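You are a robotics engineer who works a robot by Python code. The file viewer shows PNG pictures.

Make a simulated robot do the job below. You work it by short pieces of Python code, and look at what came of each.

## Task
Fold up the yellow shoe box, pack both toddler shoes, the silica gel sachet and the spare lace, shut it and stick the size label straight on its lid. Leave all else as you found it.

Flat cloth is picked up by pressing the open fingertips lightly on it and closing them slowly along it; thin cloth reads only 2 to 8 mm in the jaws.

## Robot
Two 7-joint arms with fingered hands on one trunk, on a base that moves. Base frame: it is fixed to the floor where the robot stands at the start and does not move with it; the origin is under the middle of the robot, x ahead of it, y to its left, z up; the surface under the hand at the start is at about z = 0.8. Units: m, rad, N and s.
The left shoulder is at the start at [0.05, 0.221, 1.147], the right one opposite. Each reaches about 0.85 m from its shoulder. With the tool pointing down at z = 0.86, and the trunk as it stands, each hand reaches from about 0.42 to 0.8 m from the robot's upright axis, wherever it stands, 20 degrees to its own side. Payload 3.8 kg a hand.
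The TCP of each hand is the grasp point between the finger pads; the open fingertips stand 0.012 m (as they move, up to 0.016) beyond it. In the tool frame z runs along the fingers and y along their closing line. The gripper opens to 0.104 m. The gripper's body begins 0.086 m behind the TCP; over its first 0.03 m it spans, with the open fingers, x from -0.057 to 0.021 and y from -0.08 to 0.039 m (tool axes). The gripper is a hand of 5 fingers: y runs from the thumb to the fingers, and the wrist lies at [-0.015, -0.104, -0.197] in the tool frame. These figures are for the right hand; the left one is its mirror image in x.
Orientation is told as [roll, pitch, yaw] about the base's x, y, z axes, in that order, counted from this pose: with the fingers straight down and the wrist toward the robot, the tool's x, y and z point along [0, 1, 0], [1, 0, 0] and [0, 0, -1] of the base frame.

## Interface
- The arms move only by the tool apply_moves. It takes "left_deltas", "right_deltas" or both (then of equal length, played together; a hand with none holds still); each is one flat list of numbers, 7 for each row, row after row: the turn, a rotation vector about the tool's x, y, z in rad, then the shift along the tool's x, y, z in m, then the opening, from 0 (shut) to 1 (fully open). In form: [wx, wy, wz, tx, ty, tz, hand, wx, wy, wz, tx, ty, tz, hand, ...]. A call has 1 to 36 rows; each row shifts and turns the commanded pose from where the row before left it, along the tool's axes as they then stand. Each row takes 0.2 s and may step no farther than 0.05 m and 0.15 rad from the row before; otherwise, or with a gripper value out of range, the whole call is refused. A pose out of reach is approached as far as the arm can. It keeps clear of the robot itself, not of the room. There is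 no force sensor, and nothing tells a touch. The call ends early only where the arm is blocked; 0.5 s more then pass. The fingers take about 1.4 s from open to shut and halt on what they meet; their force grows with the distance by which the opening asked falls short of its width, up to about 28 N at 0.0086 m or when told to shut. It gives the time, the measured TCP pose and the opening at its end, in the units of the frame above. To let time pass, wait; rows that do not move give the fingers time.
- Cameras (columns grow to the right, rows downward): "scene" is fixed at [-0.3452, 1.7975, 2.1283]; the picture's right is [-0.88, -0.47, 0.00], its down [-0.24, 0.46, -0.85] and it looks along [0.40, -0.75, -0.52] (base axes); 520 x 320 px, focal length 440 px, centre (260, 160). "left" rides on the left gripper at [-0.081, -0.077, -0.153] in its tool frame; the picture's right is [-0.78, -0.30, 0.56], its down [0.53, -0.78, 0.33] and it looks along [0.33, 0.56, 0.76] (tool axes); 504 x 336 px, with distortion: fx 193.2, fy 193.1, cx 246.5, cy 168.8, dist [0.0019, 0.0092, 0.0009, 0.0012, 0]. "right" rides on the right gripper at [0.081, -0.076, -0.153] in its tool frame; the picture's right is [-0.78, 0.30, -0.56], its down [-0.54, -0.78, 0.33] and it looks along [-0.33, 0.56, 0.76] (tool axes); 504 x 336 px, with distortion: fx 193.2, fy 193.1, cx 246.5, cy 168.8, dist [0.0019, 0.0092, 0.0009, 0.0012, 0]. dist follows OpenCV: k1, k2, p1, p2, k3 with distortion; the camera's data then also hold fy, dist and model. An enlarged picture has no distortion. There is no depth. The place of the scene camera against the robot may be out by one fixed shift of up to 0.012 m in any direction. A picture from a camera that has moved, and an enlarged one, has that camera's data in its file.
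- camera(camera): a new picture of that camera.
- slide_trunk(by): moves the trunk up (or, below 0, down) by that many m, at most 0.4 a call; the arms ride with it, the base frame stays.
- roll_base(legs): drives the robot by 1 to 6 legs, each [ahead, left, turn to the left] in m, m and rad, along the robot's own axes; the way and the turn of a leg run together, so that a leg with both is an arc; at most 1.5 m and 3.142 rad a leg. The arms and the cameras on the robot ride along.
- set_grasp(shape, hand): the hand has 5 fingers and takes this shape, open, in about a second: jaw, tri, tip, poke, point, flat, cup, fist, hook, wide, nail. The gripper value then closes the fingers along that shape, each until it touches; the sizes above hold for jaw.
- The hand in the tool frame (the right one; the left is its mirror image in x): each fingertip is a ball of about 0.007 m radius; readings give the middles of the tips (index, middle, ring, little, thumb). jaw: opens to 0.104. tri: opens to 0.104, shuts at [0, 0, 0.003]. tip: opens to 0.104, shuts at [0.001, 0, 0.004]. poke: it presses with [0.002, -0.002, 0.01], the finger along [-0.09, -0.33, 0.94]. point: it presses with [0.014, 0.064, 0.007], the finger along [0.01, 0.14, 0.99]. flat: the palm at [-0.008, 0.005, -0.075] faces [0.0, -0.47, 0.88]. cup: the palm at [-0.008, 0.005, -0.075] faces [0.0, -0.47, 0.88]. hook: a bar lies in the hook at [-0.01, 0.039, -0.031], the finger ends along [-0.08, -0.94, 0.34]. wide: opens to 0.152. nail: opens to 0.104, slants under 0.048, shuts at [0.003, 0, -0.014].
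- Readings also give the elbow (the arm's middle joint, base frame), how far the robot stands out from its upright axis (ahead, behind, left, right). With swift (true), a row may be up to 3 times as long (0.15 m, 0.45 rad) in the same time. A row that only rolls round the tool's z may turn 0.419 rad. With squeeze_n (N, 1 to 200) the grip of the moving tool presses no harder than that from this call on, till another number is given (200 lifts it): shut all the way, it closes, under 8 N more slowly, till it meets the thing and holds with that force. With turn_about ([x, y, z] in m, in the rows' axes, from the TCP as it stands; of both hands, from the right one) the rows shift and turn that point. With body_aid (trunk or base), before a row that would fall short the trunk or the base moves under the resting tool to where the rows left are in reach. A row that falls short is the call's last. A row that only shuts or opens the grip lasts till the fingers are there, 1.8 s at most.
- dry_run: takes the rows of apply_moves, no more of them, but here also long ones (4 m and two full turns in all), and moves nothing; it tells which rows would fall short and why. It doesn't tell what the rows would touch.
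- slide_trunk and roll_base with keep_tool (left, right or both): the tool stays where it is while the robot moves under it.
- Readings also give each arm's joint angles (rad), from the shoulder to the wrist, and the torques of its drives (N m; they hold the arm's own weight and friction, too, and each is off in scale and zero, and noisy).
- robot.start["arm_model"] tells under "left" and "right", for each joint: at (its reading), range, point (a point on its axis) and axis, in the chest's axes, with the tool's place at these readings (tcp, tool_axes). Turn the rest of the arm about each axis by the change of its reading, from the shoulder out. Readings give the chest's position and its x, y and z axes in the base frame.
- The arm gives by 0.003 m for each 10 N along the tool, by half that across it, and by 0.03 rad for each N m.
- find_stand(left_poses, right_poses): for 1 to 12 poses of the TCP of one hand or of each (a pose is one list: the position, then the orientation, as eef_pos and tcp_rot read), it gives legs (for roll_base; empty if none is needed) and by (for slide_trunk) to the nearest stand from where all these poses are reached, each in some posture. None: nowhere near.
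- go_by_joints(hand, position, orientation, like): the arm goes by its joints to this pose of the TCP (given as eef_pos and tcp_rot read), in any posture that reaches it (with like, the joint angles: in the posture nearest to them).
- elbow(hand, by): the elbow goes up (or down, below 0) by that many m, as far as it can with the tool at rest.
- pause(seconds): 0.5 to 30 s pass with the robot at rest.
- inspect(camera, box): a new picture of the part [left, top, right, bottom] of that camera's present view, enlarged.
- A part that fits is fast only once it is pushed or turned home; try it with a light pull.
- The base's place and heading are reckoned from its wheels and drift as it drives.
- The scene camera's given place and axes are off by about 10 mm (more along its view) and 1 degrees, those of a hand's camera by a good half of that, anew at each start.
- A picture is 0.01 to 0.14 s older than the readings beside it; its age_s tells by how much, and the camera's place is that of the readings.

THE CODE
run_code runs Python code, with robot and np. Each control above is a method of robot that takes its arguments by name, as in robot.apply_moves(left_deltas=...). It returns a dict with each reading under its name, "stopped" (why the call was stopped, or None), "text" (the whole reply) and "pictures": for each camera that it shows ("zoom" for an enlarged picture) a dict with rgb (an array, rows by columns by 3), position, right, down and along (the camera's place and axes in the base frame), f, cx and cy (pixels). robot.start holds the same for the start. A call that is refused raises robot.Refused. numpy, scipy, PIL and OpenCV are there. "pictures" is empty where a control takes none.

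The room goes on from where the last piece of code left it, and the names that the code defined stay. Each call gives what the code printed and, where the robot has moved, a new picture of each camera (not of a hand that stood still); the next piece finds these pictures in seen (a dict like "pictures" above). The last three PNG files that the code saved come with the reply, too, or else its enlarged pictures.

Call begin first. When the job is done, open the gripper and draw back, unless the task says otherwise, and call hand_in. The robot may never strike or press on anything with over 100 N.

Request:
begin()

```text
The code runs in /workdir/runs/start0.
time: 0.0
left_eef_pos: [0.5196, 0.1779, 1.0177]
left_tcp_rot: [-0.001, 0.001, 0.001]
left_finger_gap: 0.1038
left_shape: jaw
left_fingertips: [[-0.0064, 0.0577, 0.0024], [0.0112, 0.0592, 0.0039], [0.0287, 0.0602, -0.0003], [0.0426, 0.0573, -0.0187], [-0.0002, -0.0595, 0.0018]]
left_joint angles: [0.908, 0.497, -0.372, 2.058, 0.546, -1.934, 0.572]
left_joint torques: [16.14, 2.68, 4.74, 1.52, -0.44, 0.45, 0.05]
left_elbow: [0.251, 0.3519, 0.9786]
right_eef_pos: [0.4633, -0.2494, 1.0947]
right_tcp_rot: [0.0, -0.002, -0.001]
right_finger_gap: 0.1037
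right_shape: jaw
right_fingertips: [[0.0065, 0.0578, 0.003], [-0.011, 0.0591, 0.0033], [-0.0277, 0.0597, 0.0001], [-0.043, 0.0567, -0.0193], [-0.0007, -0.0597, 0.0025]]
right_joint angles: [-0.021, 2.082, 0.482, 2.168, 1.658, -1.059, 0.89]
right_joint torques: [13.07, 6.47, 7.69, -5.6, -0.4, 0.26, -0.06]
right_elbow: [0.1017, -0.4691, 1.2959]
trunk travel left (down, up): [-0.225, 0.231]
robot x, y, heading: [-0.0018, 0.0042, 0.001]
stands out: [0.595, 0.326, 0.424, 0.548]
chest position: [0.0108, 0.0002, 1.1528]
chest axes: [[0.99, 0.0, -0.1411], [0.0, 1.0, 0.0], [0.1411, 0.0, 0.99]]
at 0 s; pictures: scene, right, left
```

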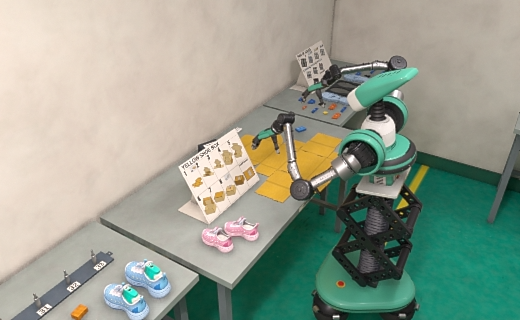

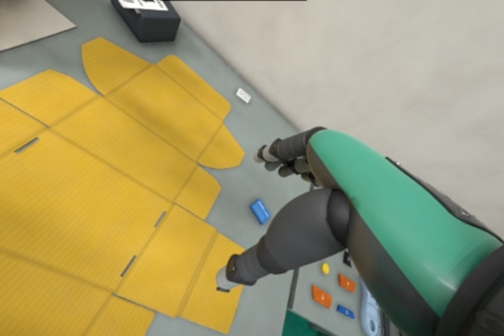

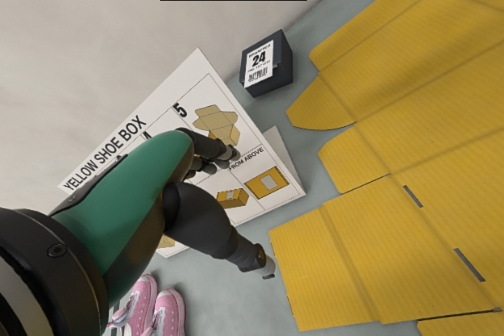

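```python
import numpy as np
from PIL import Image
print(robot.start.keys())
r=robot.inspect(camera="scene", box=[170,115,280,230])
Image.fromarray(r['pictures']['zoom']['rgb']).save('a.png')
r=robot.inspect(camera="scene", box=[170,110,370,260])
Image.fromarray(r['pictures']['zoom']['rgb']).save('b.png')
print(r['pictures']['zoom']['rgb'].shape, r['text'])
print(robot.start['arm_model'])
```

```text
dict_keys(['stopped', 'text', 'time', 'left_eef_pos', 'left_tcp_rot', 'left_finger_gap', 'left_shape', 'left_fingertips', 'left_joint angles', 'left_joint torques', 'left_elbow', 'right_eef_pos', 'right_tcp_rot', 'right_finger_gap', 'right_shape', 'right_fingertips', 'right_joint angles', 'right_joint torques', 'right_elbow', 'trunk travel left (down, up)', 'robot x, y, heading', 'stands out', 'chest position', 'chest axes', 'pictures', 'arm_model'])
(320, 520, 3) 2.13 times; it has an f, cx and cy of its own
{'left': {'at': [0.9067, 0.49812, -0.3721, 2.05722, 0.54576, -1.93313, 0.57212], 'range': [[-1.15192, 2.96706], [-0.40143, 2.56563], [-2.56563, 2.56563], [0.03491, 2.51327], [-2.86234, 2.86234], [-2.00713, 2.00713], [-3.00197, 3.00197]], 'point': [[0.0397, 0.1521, 0.0002], [0.0397, 0.2211, 0.0002], [0.1003, 0.263, -0.0472], [0.2628, 0.3512, -0.1393], [0.3227, 0.3062, -0.0601], [0.3907, 0.1934, 0.1199], [0.4296, 0.1934, 0.0811]], 'axis': [[0.0, -1.0, 0.0], [0.6162, 0.0, 0.7876], [-0.6919, -0.4777, 0.5413], [0.1266, -0.8184, -0.5605], [-0.3048, 0.5057, -0.8071], [-0.3818, -0.8412, -0.3829], [-0.7078, -0.0002, 0.7064]], 'slides': [False, False, False, False, False, False, False], 'tcp': [0.5218, 0.1785, -0.0607], 'tool_axes': [[-0.0008, 1.0, -0.0004], [0.9901, 0.0008, 0.1402], [0.1402, -0.0003, -0.9901]]}, 'right': {'at': [-0.02147, 2.0827, 0.48206, 2.16822, 1.65894, -1.05924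, 0.89047], 'range': [[-1.15192, 2.96706], [-0.40143, 2.56563], [-2.56563, 2.56563], [0.03491, 2.51327], [-2.86234, 2.86234], [-2.00713, 2.00713], [-3.00197, 3.00197]], 'point': [[0.0397, -0.152, 0.0002], [0.0397, -0.2211, 0.0002], [0.0406, -0.2974, 0.0431], [0.0692, -0.4689, 0.1547], [0.1613, -0.4153, 0.1776], [0.3249, -0.2641, 0.1872], [0.3639, -0.264, 0.1483]], 'axis': [[0.0, -1.0, 0.0], [-0.9998, 0.0, 0.0212], [0.0104, -0.8718, 0.4898], [-0.4471, 0.434, 0.7821], [0.7337, 0.6782, 0.0431], [0.549, -0.6289, 0.5505], [0.7083, 0.0004, -0.706]], 'slides': [False, False, False, False, False, False, False], 'tcp': [0.4561, -0.249, 0.0066], 'tool_axes': [[-0.0004, 1.0, 0.0001], [0.99, 0.0004, 0.1408], [0.1408, 0.0002, -0.99]]}}
at 0 s; pictures: a.png, b.png
```

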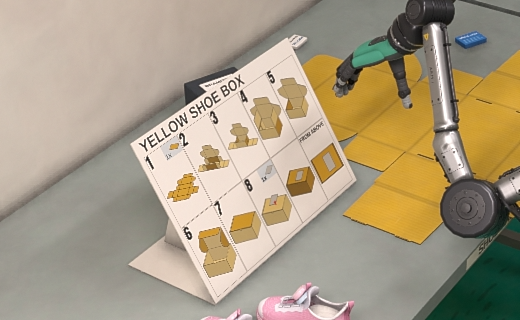

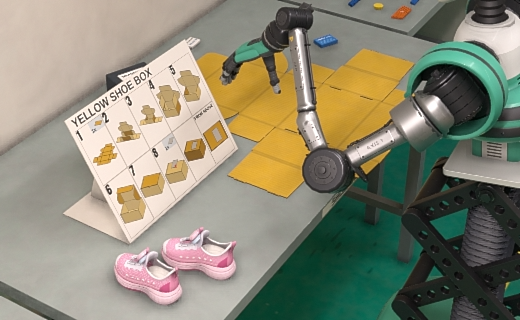

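```python
def zoom(cam, box, name=None, up=2):
    r=robot.inspect(camera=cam, box=[float(b) for b in box])
    p=r['pictures']['zoom']
    im=Image.fromarray(p['rgb'])
    if up!=1: im=im.resize((im.width*up,im.height*up),Image.LANCZOS)
    if name: im.save(name)
    return p
zoom('scene',[188,152,238,190],'a.png')
zoom('scene',[212,135,262,175],'b.png')
zoom('scene',[195,165,262,215],'c.png')
```

```text
at 0 s; pictures: a.png, b.png, c.png
```

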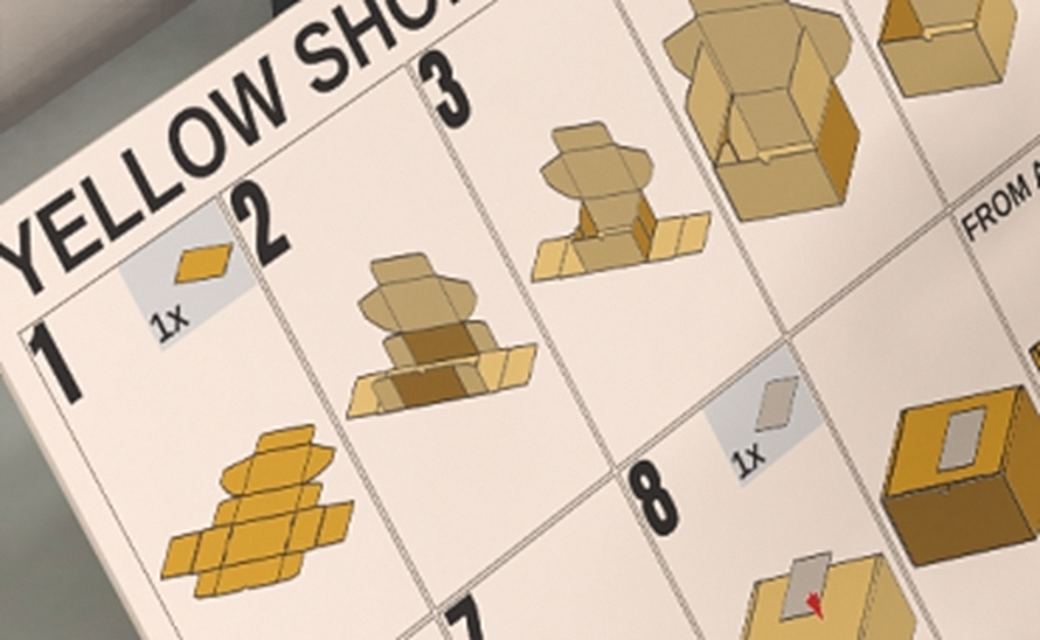

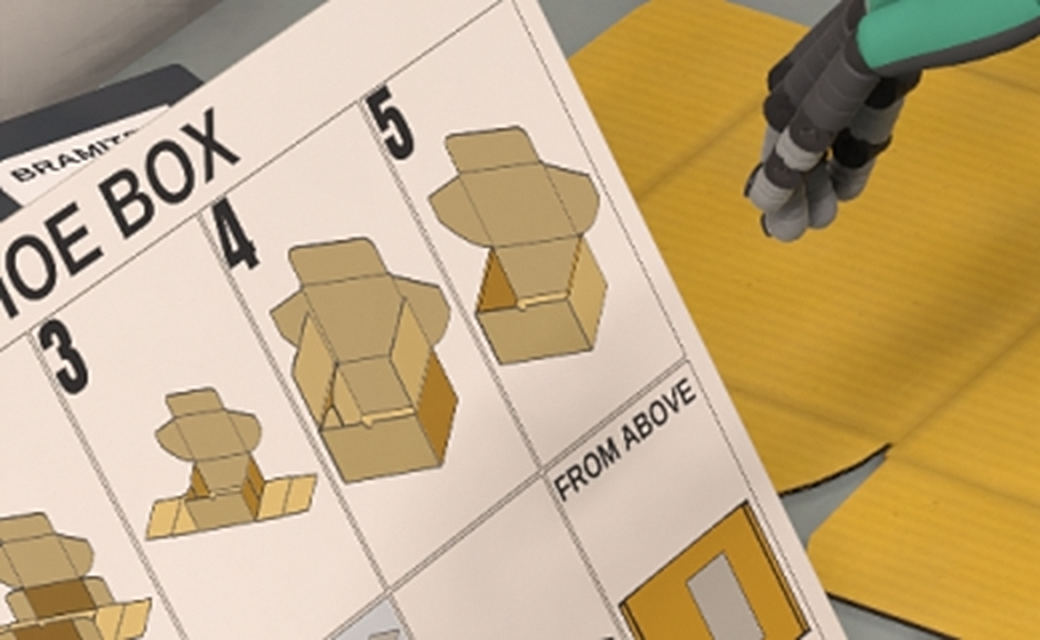

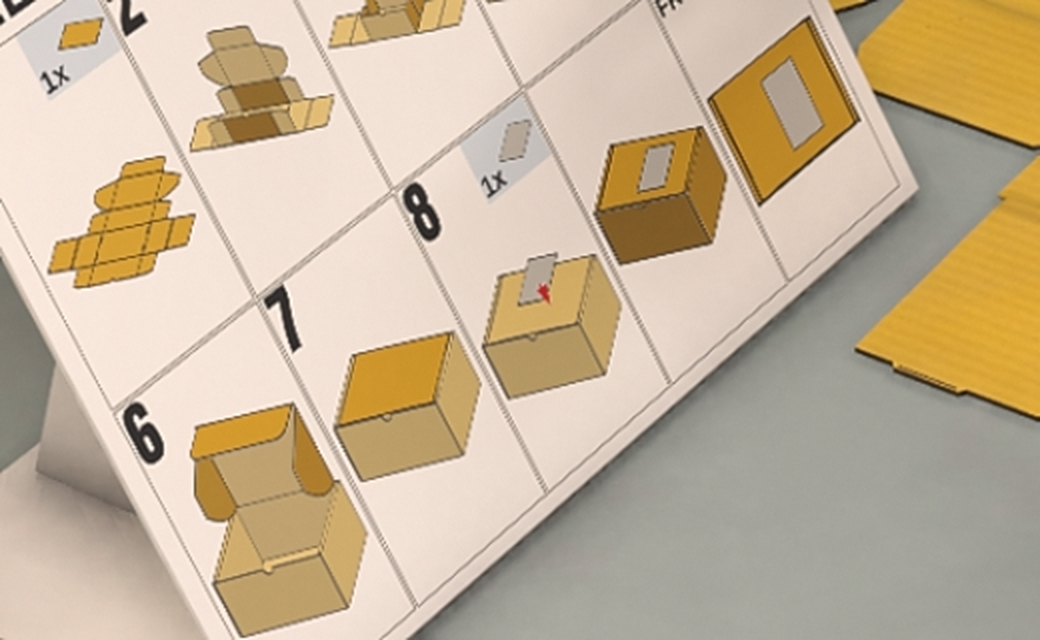

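```python
import cv2
from scipy.spatial.transform import Rotation as Rot
S=robot.start
for k,p in S['pictures'].items():
    print(k,{a:(b if a!='rgb' else b.shape) for a,b in p.items()})
def project(p,P):
    P=np.asarray(P,float)
    d=P-np.array(p['position'])
    x=d@np.array(p['right']); y=d@np.array(p['down']); z=d@np.array(p['along'])
    zz=np.where(z>1e-3,z,np.nan)
    a=x/zz;b=y/zz
    if p.get('dist') is not None:
        k1,k2,p1,p2,k3=p['dist']; r2=a*a+b*b; rad=1+k1*r2+k2*r2*r2+k3*r2**3
        a,b=a*rad+2*p1*a*b+p2*(r2+2*a*a), b*rad+p1*(r2+2*b*b)+2*p2*a*b
    return np.stack([p['cx']+p['f']*a,p['cy']+p.get('fy',p['f'])*b],-1)
def ray(p,u,v):
    a=(u-p['cx'])/p['f']; b=(v-p['cy'])/p.get('fy',p['f'])
    if p.get('dist') is not None:
        q=cv2.undistortPoints(np.array([[[a,b]]],float),np.eye(3),np.array(p['dist'],float))[0,0]; a,b=q
    d=a*np.array(p['right'])+b*np.array(p['down'])+np.array(p['along'])
    return np.array(p['position'],float),d/np.linalg.norm(d)
def hit(p,u,v,z=0.8):
    o,d=ray(p,u,v); t=(z-o[2])/d[2]; return o+t*d
def tri(obs):
    A=np.zeros((3,3));b=np.zeros(3)
    rs=[ray(*o) for o in obs]
    for o,d in rs:
        M=np.eye(3)-np.outer(d,d);A+=M;b+=M@o
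    X=np.linalg.solve(A,b)
    return X,[float(np.linalg.norm(np.cross(X-o,d))) for o,d in rs]
def ortho(p,x0,x1,y0,y1,z=0.8,res=0.001,grid=0.05):
    xs=np.arange(x1,x0,-res); ys=np.arange(y1,y0,-res)
    X,Y=np.meshgrid(xs,ys,indexing='ij')
    uv=project(p,np.stack([X,Y,np.full_like(X,z)],-1))
    uv=np.nan_to_num(uv,nan=-1e4).clip(-1e4,1e4).astype(np.float32)
    im=cv2.remap(np.ascontiguousarray(p['rgb']),uv[...,0],uv[...,1],cv2.INTER_CUBIC)
    if grid:
        ov=im.copy()
        for x in np.arange(np.ceil(x0/grid)*grid,x1,grid):
            i=int(round((x1-x)/res)); cv2.line(ov,(0,i),(im.shape[1],i),(0,0,255),1)
        for y in np.arange(np.ceil(y0/grid)*grid,y1,grid):
            j=int(round((y1-y)/res)); cv2.line(ov,(j,0),(j,im.shape[0]),(0,0,255),1)
        im=cv2.addWeighted(im,0.75,ov,0.25,0)
        for x in np.arange(np.ceil(x0/grid)*grid,x1,grid):
            i=int(round((x1-x)/res)); cv2.putText(im,'%.2f'%x,(2,i-2),0,0.4,(255,0,0),1)
        for y in np.arange(np.ceil(y0/grid)*grid,y1,grid):
            j=int(round((y1-y)/res)); cv2.putText(im,'%.2f'%y,(j+2,12),0,0.4,(255,0,0),1)
    return im
def save(im,name): Image.fromarray(im).save(name)
save(ortho(S['pictures']['right'],0.2,1.0,-0.5,0.5),'a.png')
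save(ortho(S['pictures']['left'],0.2,1.0,-0.3,0.7),'b.png')
save(ortho(S['pictures']['scene'],0.1,1.1,-0.7,0.9,res=0.0015,grid=0.1),'c.png')
```

```text
scene {'position': array([-0.3452,  1.7975,  2.1283]), 'right': array([-0.8844, -0.4667,  0.    ]), 'down': array([-0.2446,  0.4635, -0.8517]), 'along': array([ 0.3975, -0.7532, -0.524 ]), 'f': 439.6, 'cx': 260.0, 'cy': 160.0, 'age_s': 0.045, 'rgb': (320, 520, 3)}
right {'position': array([ 0.3883, -0.1669,  1.2462]), 'right': array([ 0.2957, -0.7771,  0.5557]), 'down': array([-0.7773, -0.5339, -0.3331]), 'along': array([ 0.5554, -0.3334, -0.7618]), 'f': 193.2, 'cx': 246.5, 'cy': 168.8, 'fy': 193.1, 'dist': array([0.0019, 0.0092, 0.0009, 0.0012, 0.    ]), 'model': 'radial', 'age_s': 0.026, 'rgb': (336, 504, 3)}
left {'position': array([0.4422, 0.0976, 1.169 ]), 'right': array([-0.2952, -0.7767, -0.5564]), 'down': array([-0.7785,  0.5331, -0.3311]), 'along': array([ 0.5539,  0.3354, -0.7621]), 'f': 193.2, 'cx': 246.5, 'cy': 168.8, 'fy': 193.1, 'dist': array([0.0019, 0.0092, 0.0009, 0.0012, 0.    ]), 'model': 'radial', 'age_s': 0.035, 'rgb': (336, 504, 3)}
at 0 s; pictures: a.png, b.png, c.png
```

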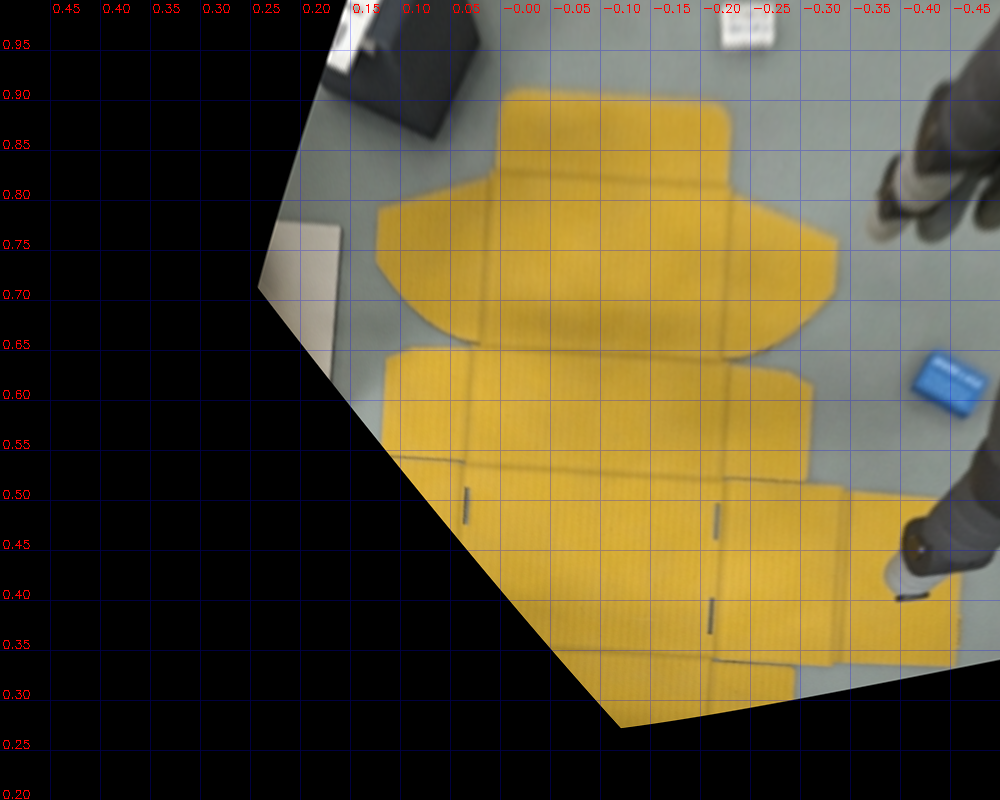

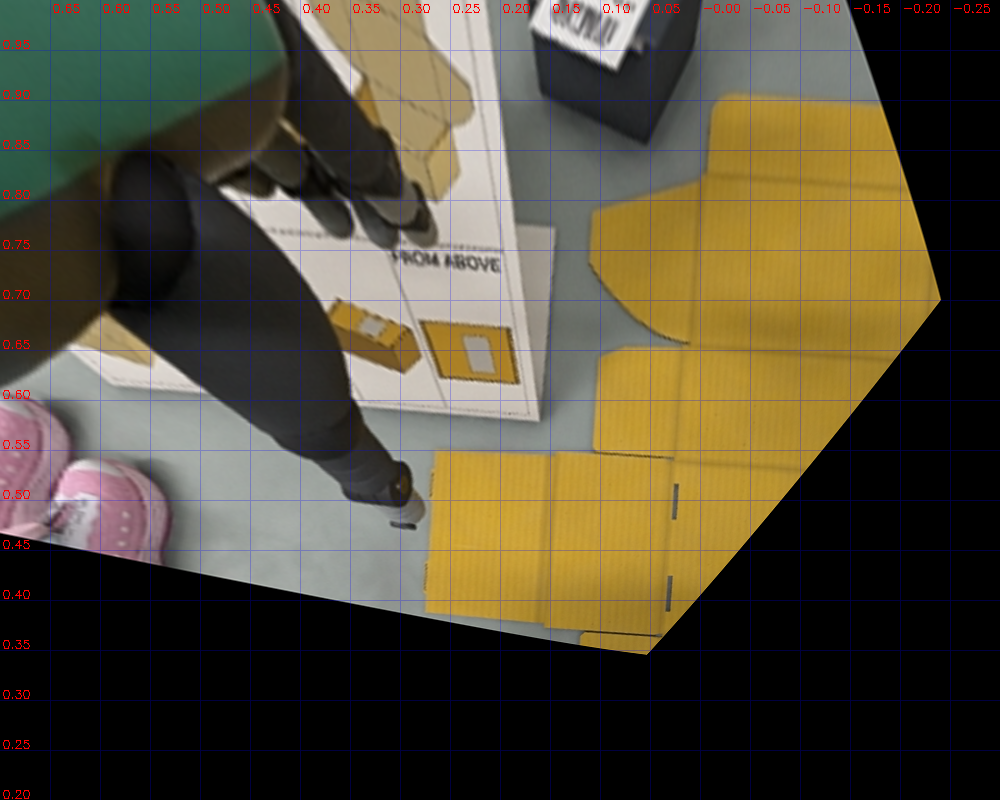

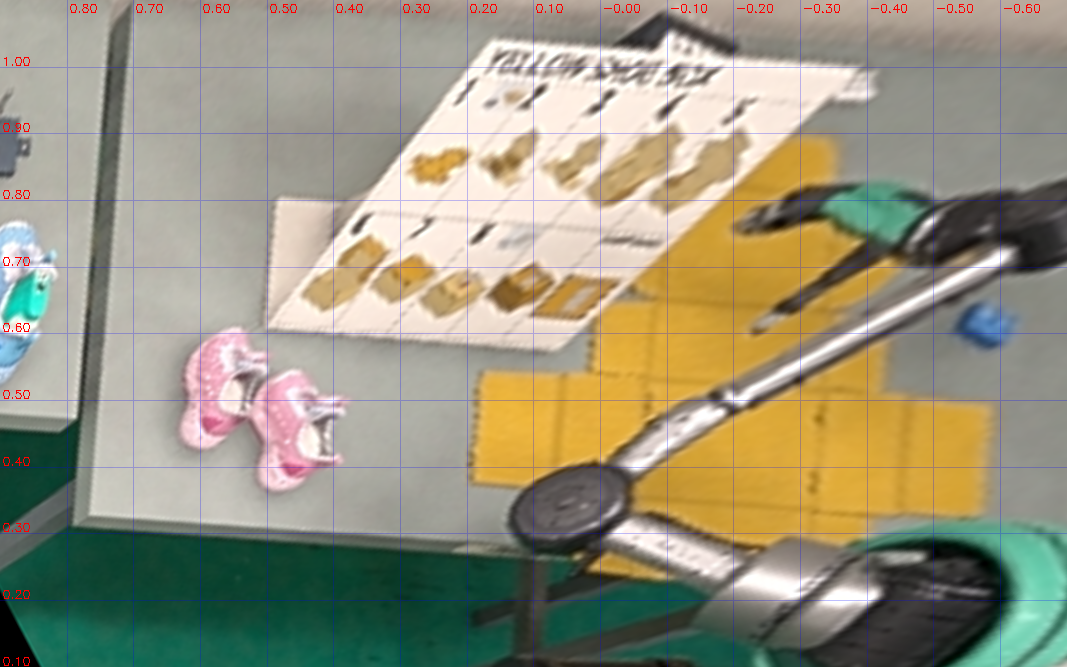

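```python
import time
pR=zoom('right',[0,20,280,336],'a.png')
print({a:(b if a!='rgb' else b.shape) for a,b in pR.items()})
pL=zoom('left',[230,10,504,336],'b.png')
zoom('left',[225,20,305,105],'c.png')
```

```text
{'position': array([ 0.3883, -0.1669,  1.2462]), 'right': array([ 0.2957, -0.7771,  0.5557]), 'down': array([-0.7773, -0.5339, -0.3331]), 'along': array([ 0.5554, -0.3334, -0.7618]), 'f': 204.1, 'cx': 269.1, 'cy': 156.7, 'age_s': 0.026, 'rgb': (332, 504, 3)}
at 0 s; pictures: a.png, b.png, c.png
```

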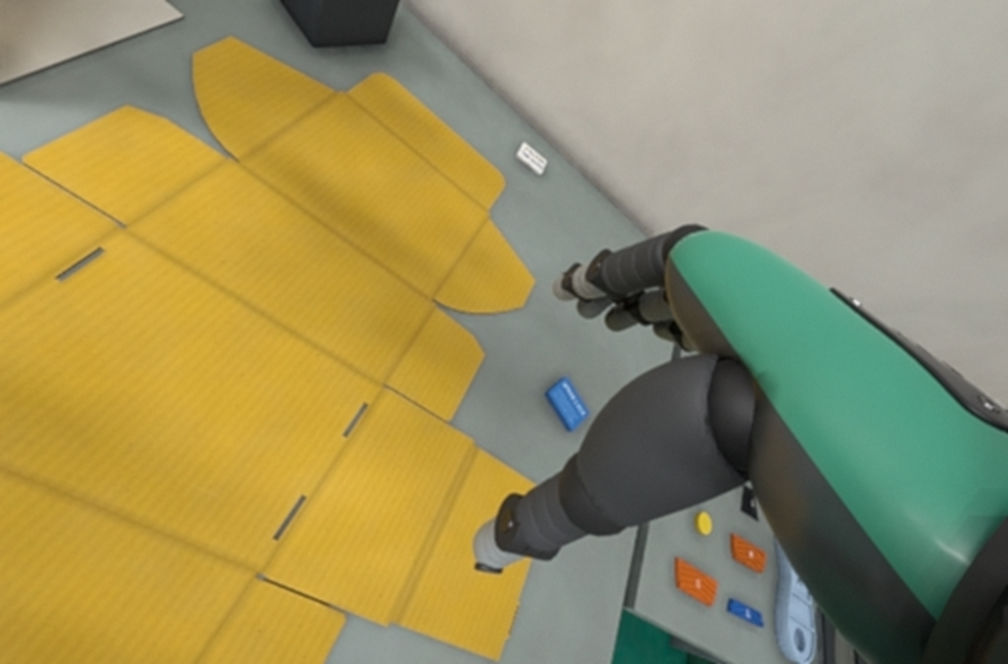

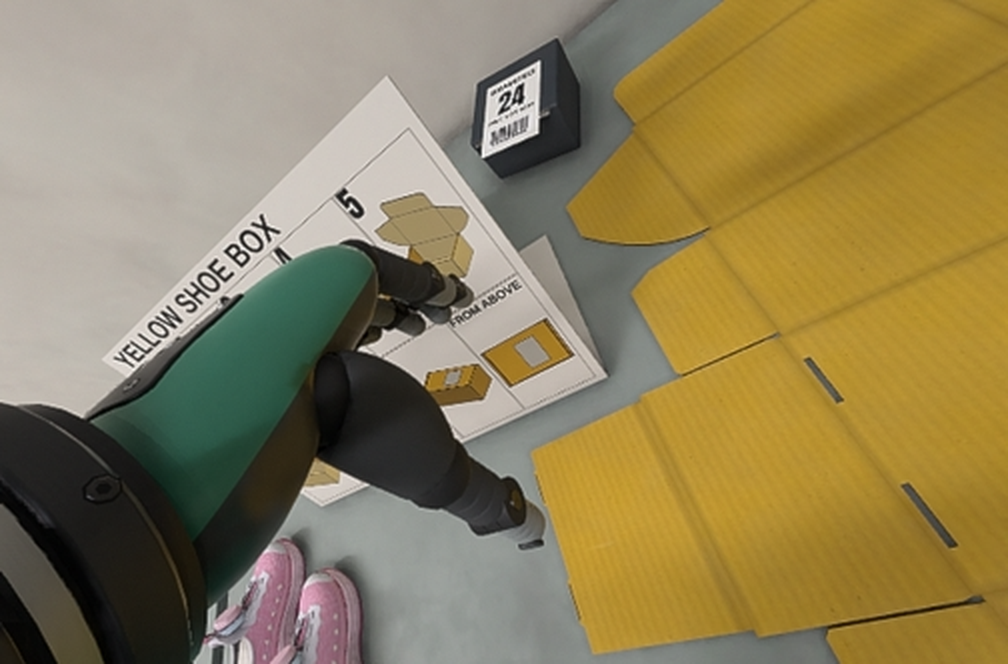

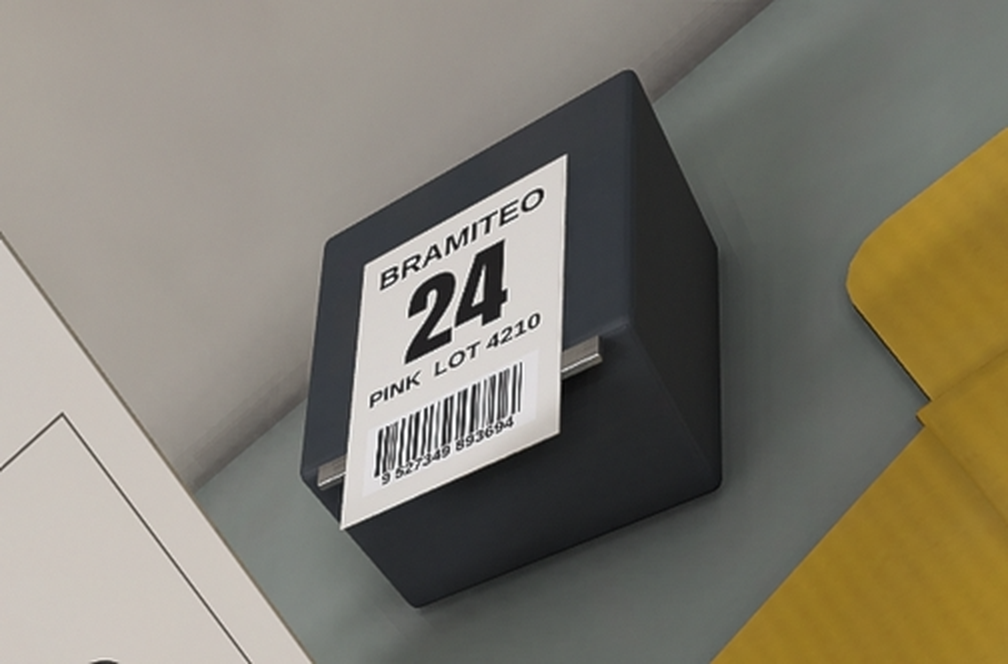

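```python
R0=np.array([[0,1,0],[1,0,0],[0,0,-1]],float).T
def rpy2R(rpy): return Rot.from_euler('xyz',rpy).as_matrix()@R0
def R2rpy(R): return Rot.from_matrix(R@R0.T).as_euler('xyz')
def Rd(r=0,p=0,y=0): return rpy2R(np.radians([r,p,y]))
def rot(axis,deg): 
    a=np.array(axis,float); return Rot.from_rotvec(a/np.linalg.norm(a)*np.radians(deg)).as_matrix()
ST={'last':S}
CMD={}
GR={'left':1.0,'right':1.0}
def meas(h):
    r=ST['last']; return np.array(r[h+'_eef_pos'],float),rpy2R(r[h+'_tcp_rot'])
def sync(h=None):
    for k in ([h] if h else ['left','right']): CMD[k]=meas(k)
sync()
def upd(r):
    ST['last']=r
    if r.get('stopped'): print('STOPPED:',r['stopped'])
    return r
def rep(hs=('left','right')):
    r=ST['last']
    for h in hs:
        p,R=meas(h)
        e=(p-CMD[h][0])*1000; er=np.degrees(Rot.from_matrix(R@CMD[h][1].T).as_rotvec())
        print(h,'p',p.round(4),'rpy',np.degrees(r[h+'_tcp_rot']).round(1),'gap',r[h+'_finger_gap'],r[h+'_shape'],'err mm',e.round(1),'deg',er.round(1))
def interp(p0,R0_,g0,p1,R1,g1,step,rstep,n=None):
    rv=Rot.from_matrix(R0_.T@R1).as_rotvec()
    if n is None: n=int(max(1,np.ceil(np.linalg.norm(p1-p0)/step-1e-9),np.ceil(np.linalg.norm(rv)/rstep-1e-9)))
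    return [(p0+(p1-p0)*t,R0_@Rot.from_rotvec(rv*t).as_matrix(),g0+(g1-g0)*t) for t in np.arange(1,n+1)/n]
def rows_from(p,R,poses):
    out=[]
    for q,Q,g in poses:
        out+=list(Rot.from_matrix(R.T@Q).as_rotvec())+list(R.T@(q-p))+[float(np.clip(g,0,1))]
        p,R=q,Q
    return [float(x) for x in out]
def plan(way,step=0.04,rstep=0.13):
    # way: {hand:[(p,R,g),...]} equal lengths; None keeps
    hs=list(way); cur={h:(CMD[h][0],CMD[h][1],GR[h]) for h in hs}; out={h:[] for h in hs}
    for i in range(max(len(way[h]) for h in hs)):
        tg={};n=1
        for h in hs:
            w=way[h][min(i,len(way[h])-1)]
            w=tuple(w)+(None,)*(3-len(w))
            tg[h]=(cur[h][0] if w[0] is None else np.array(w[0],float),cur[h][1] if w[1] is None else w[1],cur[h][2] if w[2] is None else w[2])
            n=max(n,len(interp(*cur[h],*tg[h],step,rstep)))
        for h in hs:
            out[h]+=interp(*cur[h],*tg[h],step,rstep,n); cur[h]=tg[h]
    return out
def go(left=None,right=None,step=0.04,rstep=0.13,quiet=False,**kw):
    way={h:(w if isinstance(w,list) else [w]) for h,w in (('left',left),('right',right)) if w is not None}
    out=plan(way,step,rstep); hs=list(way); n=len(out[hs[0]])
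    for i in range(0,n,36):
        a={h+'_deltas':rows_from(*CMD[h],out[h][i:i+36]) for h in hs}
        r=upd(robot.apply_moves(**a,**kw))
        for h in hs:
            q,Q,g=out[h][i:i+36][-1]; CMD[h]=(q,Q); GR[h]=g
        if r.get('stopped'):
            print(r['text'][:600]); rep(hs)
            for h in hs: sync(h)
            return r
    if not quiet: rep(hs)
    return r
def dry(left=None,right=None,step=0.04,rstep=0.13):
    way={h:(w if isinstance(w,list) else [w]) for h,w in (('left',left),('right',right)) if w is not None}
    out=plan(way,step,rstep); hs=list(way)
    if len(out[hs[0]])>36: out=plan(way,1,1)
    r=robot.dry_run(**{h+'_deltas':rows_from(*CMD[h],out[h]) for h in hs})
    print(r['text']); return r
dry(left=([0.42,0.12,1.10],Rd(0,25,0)),right=([0.42,-0.28,1.10],Rd(0,25,0)))
```

```text
every row is in reach
left fingertips at the last pose, as now bent (base frame): [[0.471, 0.114, 1.074], [0.471, 0.131, 1.072], [0.474, 0.148, 1.076], [0.479, 0.163, 1.094], [0.365, 0.12, 1.124]]
right fingertips at the last pose, as now bent (base frame): [[0.472, -0.274, 1.073], [0.472, -0.291, 1.071], [0.474, -0.308, 1.075], [0.48, -0.323, 1.093], [0.366, -0.28, 1.123]]
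at 0 s; pictures: scene
```

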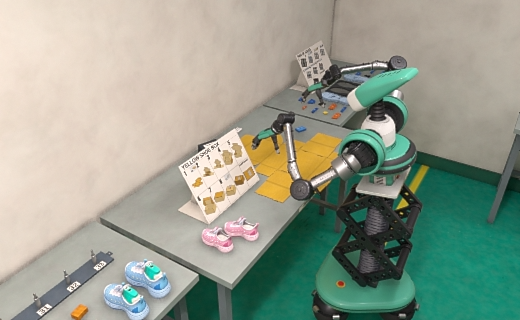

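```python
r=go(left=([0.42,0.12,1.10],Rd(0,25,0)),right=([0.42,-0.28,1.10],Rd(0,25,0)))
print(r['text'])
P1=r['pictures']
save(ortho(P1['right'],0.1,0.9,-0.6,0.4),'a.png')
save(ortho(P1['left'],0.1,0.9,-0.4,0.6),'b.png')
```

```text
left p [0.4183 0.1212 1.1011] rpy [ 0.3 24.8  0.1] gap 0.1038 jaw err mm [-1.7  1.2  1.1] deg [ 0.3 -0.2 -0.1]
right p [ 0.4205 -0.2805  1.1009] rpy [ 0.1 25.2 -0.1] gap 0.1037 jaw err mm [ 0.5 -0.5  0.9] deg [ 0.1  0.2 -0.1]
time: 1.3
left_eef_pos: [0.4183, 0.1212, 1.1011]
left_tcp_rot: [0.005, 0.433, 0.001]
left_finger_gap: 0.1038
left_shape: jaw
left_fingertips: [[-0.0064, 0.0577, 0.0024], [0.0112, 0.0592, 0.0039], [0.0287, 0.0602, -0.0003], [0.0426, 0.0573, -0.0187], [-0.0002, -0.0595, 0.0018]]
left_joint angles: [1.676, 0.71, -1.004, 1.913, 1.518, -2.016, 1.134]
left_joint torques: [16.3, 0.99, 7.2, -1.15, -0.17, 0.08, 0.03]
left_elbow: [0.2892, 0.3908, 1.1573]
right_eef_pos: [0.4205, -0.2805, 1.1009]
right_tcp_rot: [0.001, 0.439, -0.001]
right_finger_gap: 0.1037
right_shape: jaw
right_fingertips: [[0.0065, 0.0578, 0.003], [-0.011, 0.0591, 0.0033], [-0.0277, 0.0597, 0.0001], [-0.043, 0.0567, -0.0193], [-0.0007, -0.0597, 0.0025]]
right_joint angles: [-0.131, 2.166, 0.532, 1.915, 2.061, -1.381, 0.592]
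right_joint torques: [14.2, 6.96, 7.64, -5.5, -0.16, 0.18, -0.06]
right_elbow: [0.1204, -0.4549, 1.3106]
left joints allow a turn about the tool's z of: [2.269, -1.745]
right joints allow a turn about the tool's z of: [1.396, -2.094]
trunk travel left (down, up): [-0.225, 0.231]
robot x, y, heading: [-0.0018, 0.0042, 0.001]
stands out: [0.506, 0.326, 0.468, 0.534]
chest position: [0.01, 0.0001, 1.1544]
chest axes: [[0.9903, 0.0001, -0.1389], [-0.0001, 1.0, 0.0001], [0.1389, -0.0001, 0.9903]]
Traceback (most recent call last):
  File "code6", line 5, in <module>
    save(ortho(P1['right'],0.1,0.9,-0.6,0.4),'a.png')
               ~~^^^^^^^^^
KeyError: 'right'
at 1 s; pictures: scene, right, left
```

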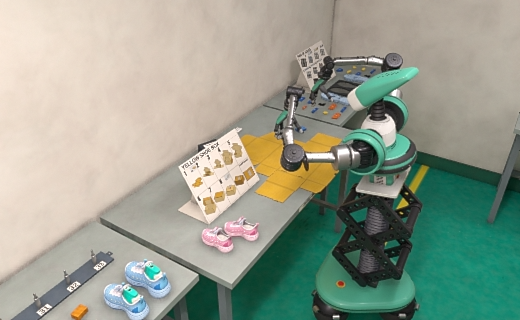

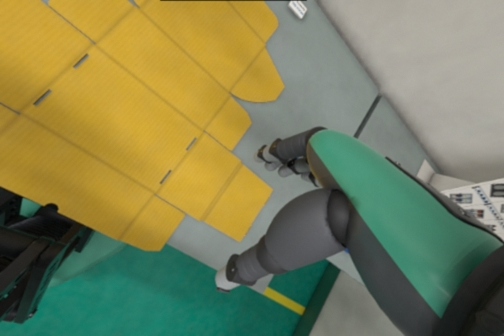

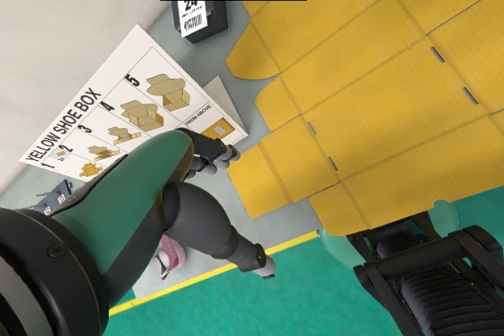

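```python
def cam(c): return robot.camera(camera=c)['pictures'][c]
def tiles(c,k=3,region=(0,0,504,336)):
    out=[]; w=504/k; h=336/k
    nx=int(np.ceil((region[2]-region[0])/w*1.05-0.06)); ny=int(np.ceil((region[3]-region[1])/h*1.05-0.06))
    for x in np.linspace(region[0],region[2]-w,max(nx,1)):
        for y in np.linspace(region[1],region[3]-h,max(ny,1)):
            out.append(zoom(c,[max(0,x-4),max(0,y-3),min(504,x+w+4),min(336,y+h+3)],up=1))
    return out
def drawgrid(im,x0,x1,y0,y1,res,grid):
    ov=im.copy()
    for x in np.arange(np.ceil(x0/grid)*grid,x1,grid):
        i=int(round((x1-x)/res)); cv2.line(ov,(0,i),(im.shape[1],i),(0,0,255),1)
    for y in np.arange(np.ceil(y0/grid)*grid,y1,grid):
        j=int(round((y1-y)/res)); cv2.line(ov,(j,0),(j,im.shape[0]),(0,0,255),1)
    im=cv2.addWeighted(im,0.8,ov,0.2,0)
    for x in np.arange(np.ceil(x0/grid)*grid,x1,grid):
        i=int(round((x1-x)/res)); cv2.putText(im,'%.2f'%x,(2,i-2),0,0.4,(255,0,0),1)
    for y in np.arange(np.ceil(y0/grid)*grid,y1,grid):
        j=int(round((y1-y)/res)); cv2.putText(im,'%.2f'%y,(j+2,12),0,0.4,(255,0,0),1)
    return im
def mosaic(ps,x0,x1,y0,y1,z=0.8,res=0.001,grid=0.05):
    xs=np.arange(x1,x0,-res); ys=np.arange(y1,y0,-res)
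    X,Y=np.meshgrid(xs,ys,indexing='ij'); P=np.stack([X,Y,np.full_like(X,z)],-1)
    im=np.zeros(X.shape+(3,),np.uint8); best=np.zeros(X.shape)
    for p in ps:
        uv=np.nan_to_num(project(p,P),nan=-1e4).clip(-1e4,1e4).astype(np.float32)
        H,W=p['rgb'].shape[:2]
        sc=np.minimum(np.minimum(uv[...,0],W-1-uv[...,0]),np.minimum(uv[...,1],H-1-uv[...,1]))
        t=cv2.remap(np.ascontiguousarray(p['rgb']),uv[...,0],uv[...,1],cv2.INTER_CUBIC)
        m=sc>best; im[m]=t[m]; best[m]=sc[m]
    return drawgrid(im,x0,x1,y0,y1,res,grid) if grid else im
t0=time.time()
TR=tiles('right',3,(0,0,330,280)); TL=tiles('left',3,(190,0,504,270))
print(time.time()-t0,len(TR),len(TL))
save(mosaic(TR,0.18,1.02,-0.55,0.35,res=0.0008),'a.png')
save(mosaic(TL,0.18,1.02,-0.45,0.45,res=0.0008),'b.png')
```

```text
6.879942417144775 9 6
at 1 s; pictures: a.png, b.png
```

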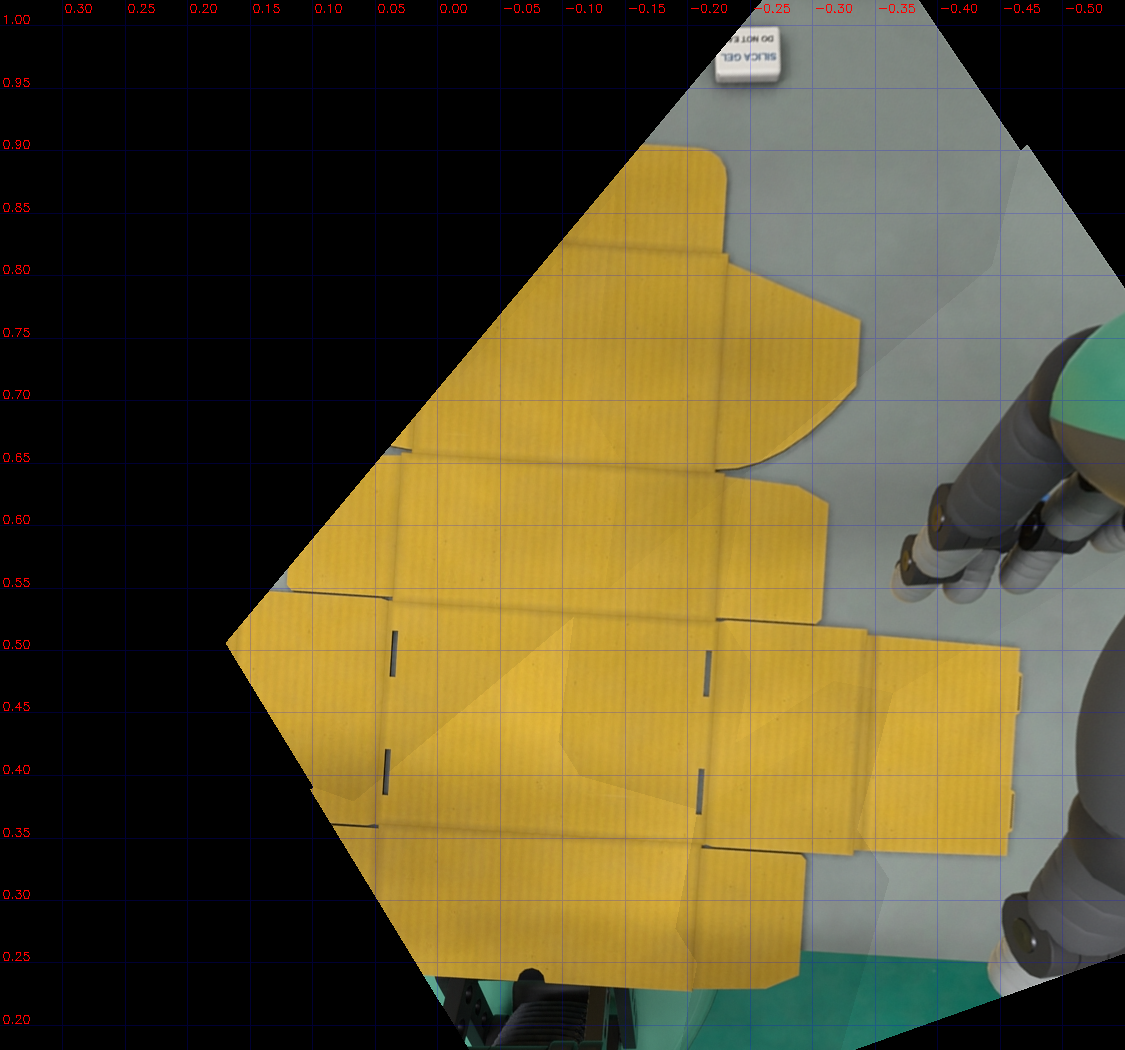

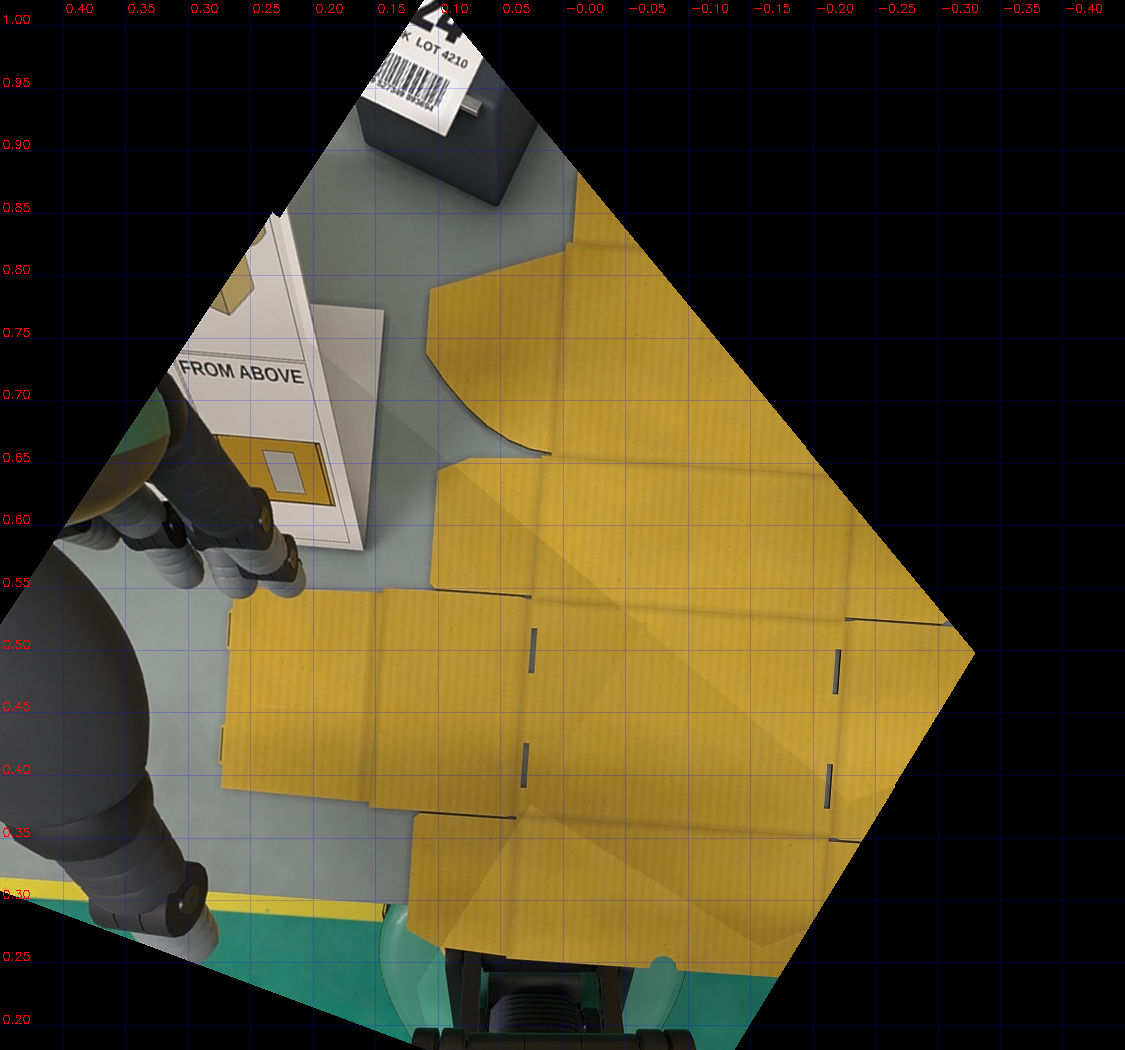

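```python
cL=cam('left'); cR=cam('right'); sL=S['pictures']['left']; sR=S['pictures']['right']
print('card top R',tri([(sL,198,48),(cL,136,23)]))
print('card bot R',tri([(sL,306,196),(cL,248,135)]))
print('card top L',tri([(sL,58,187),(cL,18,160)]))
print('slot',tri([(sL,413,196),(cL,311,128),(sR,27,145),(cR,81,61)]))
r=upd(robot.roll_base(legs=[[-0.235,-0.048,-0.066]])); sync(); print(r['text'])
```

```text
card top R (array([0.73442171, 0.14934595, 1.06020399]), [6.0898327293268495e-05, 6.089832729343027e-05])
card bot R (array([0.58914955, 0.1680269 , 0.76867703]), [0.0022789190297622807, 0.0022789190297627247])
card top L (array([0.76272703, 0.56836887, 1.06366402]), [0.002284130483309442, 0.002284130483309512])
slot (array([0.49498459, 0.02705369, 0.81515318]), [0.000954627709175564, 0.003938616524841934, 0.004239794064128164, 0.0007073340415678006])
time: 3.5
left_eef_pos: [0.1836, 0.05, 1.1018]
left_tcp_rot: [0.003, 0.432, -0.067]
left_finger_gap: 0.1038
left_shape: jaw
left_fingertips: [[-0.0064, 0.0577, 0.0024], [0.0112, 0.0592, 0.0039], [0.0287, 0.0602, -0.0003], [0.0426, 0.0573, -0.0187], [-0.0002, -0.0595, 0.0018]]
left_joint angles: [1.674, 0.71, -1.002, 1.911, 1.518, -2.014, 1.134]
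left_joint torques: [15.82, 1.06, 6.97, -1.02, -0.41, 0.06, 0.09]
left_elbow: [0.0707, 0.3282, 1.1562]
right_eef_pos: [0.1566, -0.3505, 1.1003]
right_tcp_rot: [0.0, 0.434, -0.07]
right_finger_gap: 0.1037
right_shape: jaw
right_fingertips: [[0.0065, 0.0578, 0.003], [-0.011, 0.0591, 0.0033], [-0.0277, 0.0597, 0.0001], [-0.043, 0.0567, -0.0193], [-0.0007, -0.0597, 0.0025]]
right_joint angles: [-0.127, 2.166, 0.532, 1.916, 2.059, -1.381, 0.593]
right_joint torques: [14.04, 6.25, 7.39, -5.13, -0.15, 0.15, -0.07]
right_elbow: [-0.152, -0.5026, 1.3174]
trunk travel left (down, up): [-0.227, 0.23]
robot x, y, heading: [-0.2406, -0.0436, -0.07]
stands out: [0.505, 0.381, 0.468, 0.535]
chest position: [-0.2336, -0.0431, 1.1545]
chest axes: [[0.9882, -0.0678, -0.1377], [0.0685, 0.9976, 0.0004], [0.1373, -0.0098, 0.9905]]
at 3 s; pictures: scene, right, left
```

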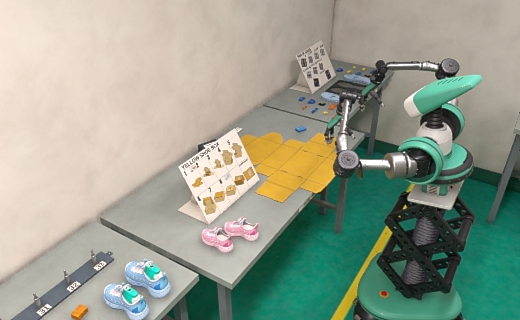

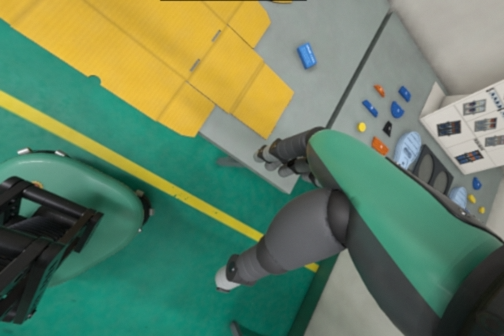

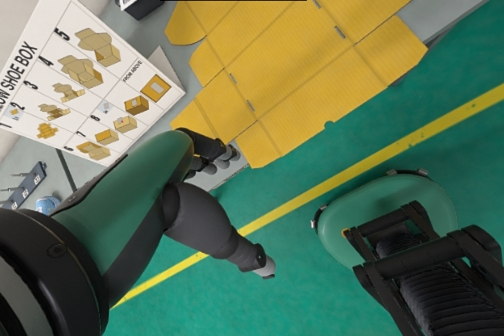

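```python
TH=np.radians(-3.75); O=np.array([0.442,-0.0875,0.8])
def RT(): return rot([0,0,1],np.degrees(TH))
def W(u,v,w): return O+RT()@np.array([u,v,w],float)
def Wi(p): return (np.asarray(p)-O)@RT()
def WR(r=0,p=0,y=0): return RT()@Rd(r,p,y)
def rm(j,i): return np.array([1.02-0.0008*i,0.35-0.0008*j,0.802])
def lm(j,i): return np.array([1.02-0.0008*i,0.45-0.0008*j,0.802])
FE={'sLf':rm(394,653),'sLn':rm(386,772),'sRf':rm(707,673),'sRn':rm(700,792),'notch':rm(531,975),'RiF':rm(1020,648),'RiN':rm(1007,855),'Rd':rm(860,321),'Rbe':rm(821,623),'Rfe':rm(805,857),
    'LiN':lm(222,788),'Ld':lm(430,289),'Lbe':lm(432,588),'Lfe':lm(415,814)}
REF={}
for k,P in FE.items():
    src=TL if k[0]=='L' else TR
    REF[k]=mosaic(src,P[0]-0.024,P[0]+0.024-1e-6,P[1]-0.024,P[1]+0.024-1e-6,z=0.802,res=0.0004,grid=0)
save(np.hstack([REF[k][:119,:119] for k in list(REF)[:7]]+[]),'a.png')
def yel(im):
    f=im.astype(np.float32); return cv2.GaussianBlur((f[...,0]-f[...,2])/(f.sum(-1)+60),(0,0),1.2)
OBS=[]
def observe(h):
    c=cam(h); p,R=meas(h); n=0
    for k,P in FE.items():
        uv=project(c,P)
        if not (np.all(np.isfinite(uv)) and 15<uv[0]<489 and 15<uv[1]<321): continue
        z=zoom(h,[max(0,uv[0]-42),max(0,uv[1]-28),min(504,uv[0]+42),min(336,uv[1]+28)],up=1)
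        im=ortho(z,P[0]-0.044,P[0]+0.044,P[1]-0.044,P[1]+0.044,z=0.802,res=0.0004,grid=0)
        m=cv2.matchTemplate(yel(im),yel(REF[k]),cv2.TM_CCOEFF_NORMED)
        _,s,_,(j,i)=cv2.minMaxLoc(m)
        if s<0.88: continue
        Q=P+np.array([0.02-i*0.0004,0.02-j*0.0004,0])
        d=Q-z['position']; M=np.stack([z['right'],z['down'],z['along']],1)
        dc=np.linalg.solve(M,d)
        OBS.append(dict(h=h,k=k,ab=dc[:2]/dc[2],pos=np.array(z['position']),M=M,s=s,view=VIEW[0])); n+=1
    VIEW[0]+=1
    print(h,n,'features')
VIEW=[0]
observe('left');observe('right')
go(left=(W(-0.17,0.12,0.22),WR(0,0,0)),right=(W(-0.17,-0.18,0.22),WR(0,0,0)))
observe('left');observe('right')
```

```text
left 8 features
right 7 features
left p [0.2816 0.0429 1.0192] rpy [-0.1  0.2 -3.7] gap 0.1039 jaw err mm [ 1.4 -0.5 -0.8] deg [-0.1  0.2  0. ]
right p [ 0.2618 -0.2566  1.0195] rpy [-0.2 -0.2 -3.8] gap 0.1037 jaw err mm [ 1.2 -0.6 -0.5] deg [-0.2 -0.2 -0. ]
left 8 features
right 10 features
at 5 s; pictures: scene, right, left, a.png
```

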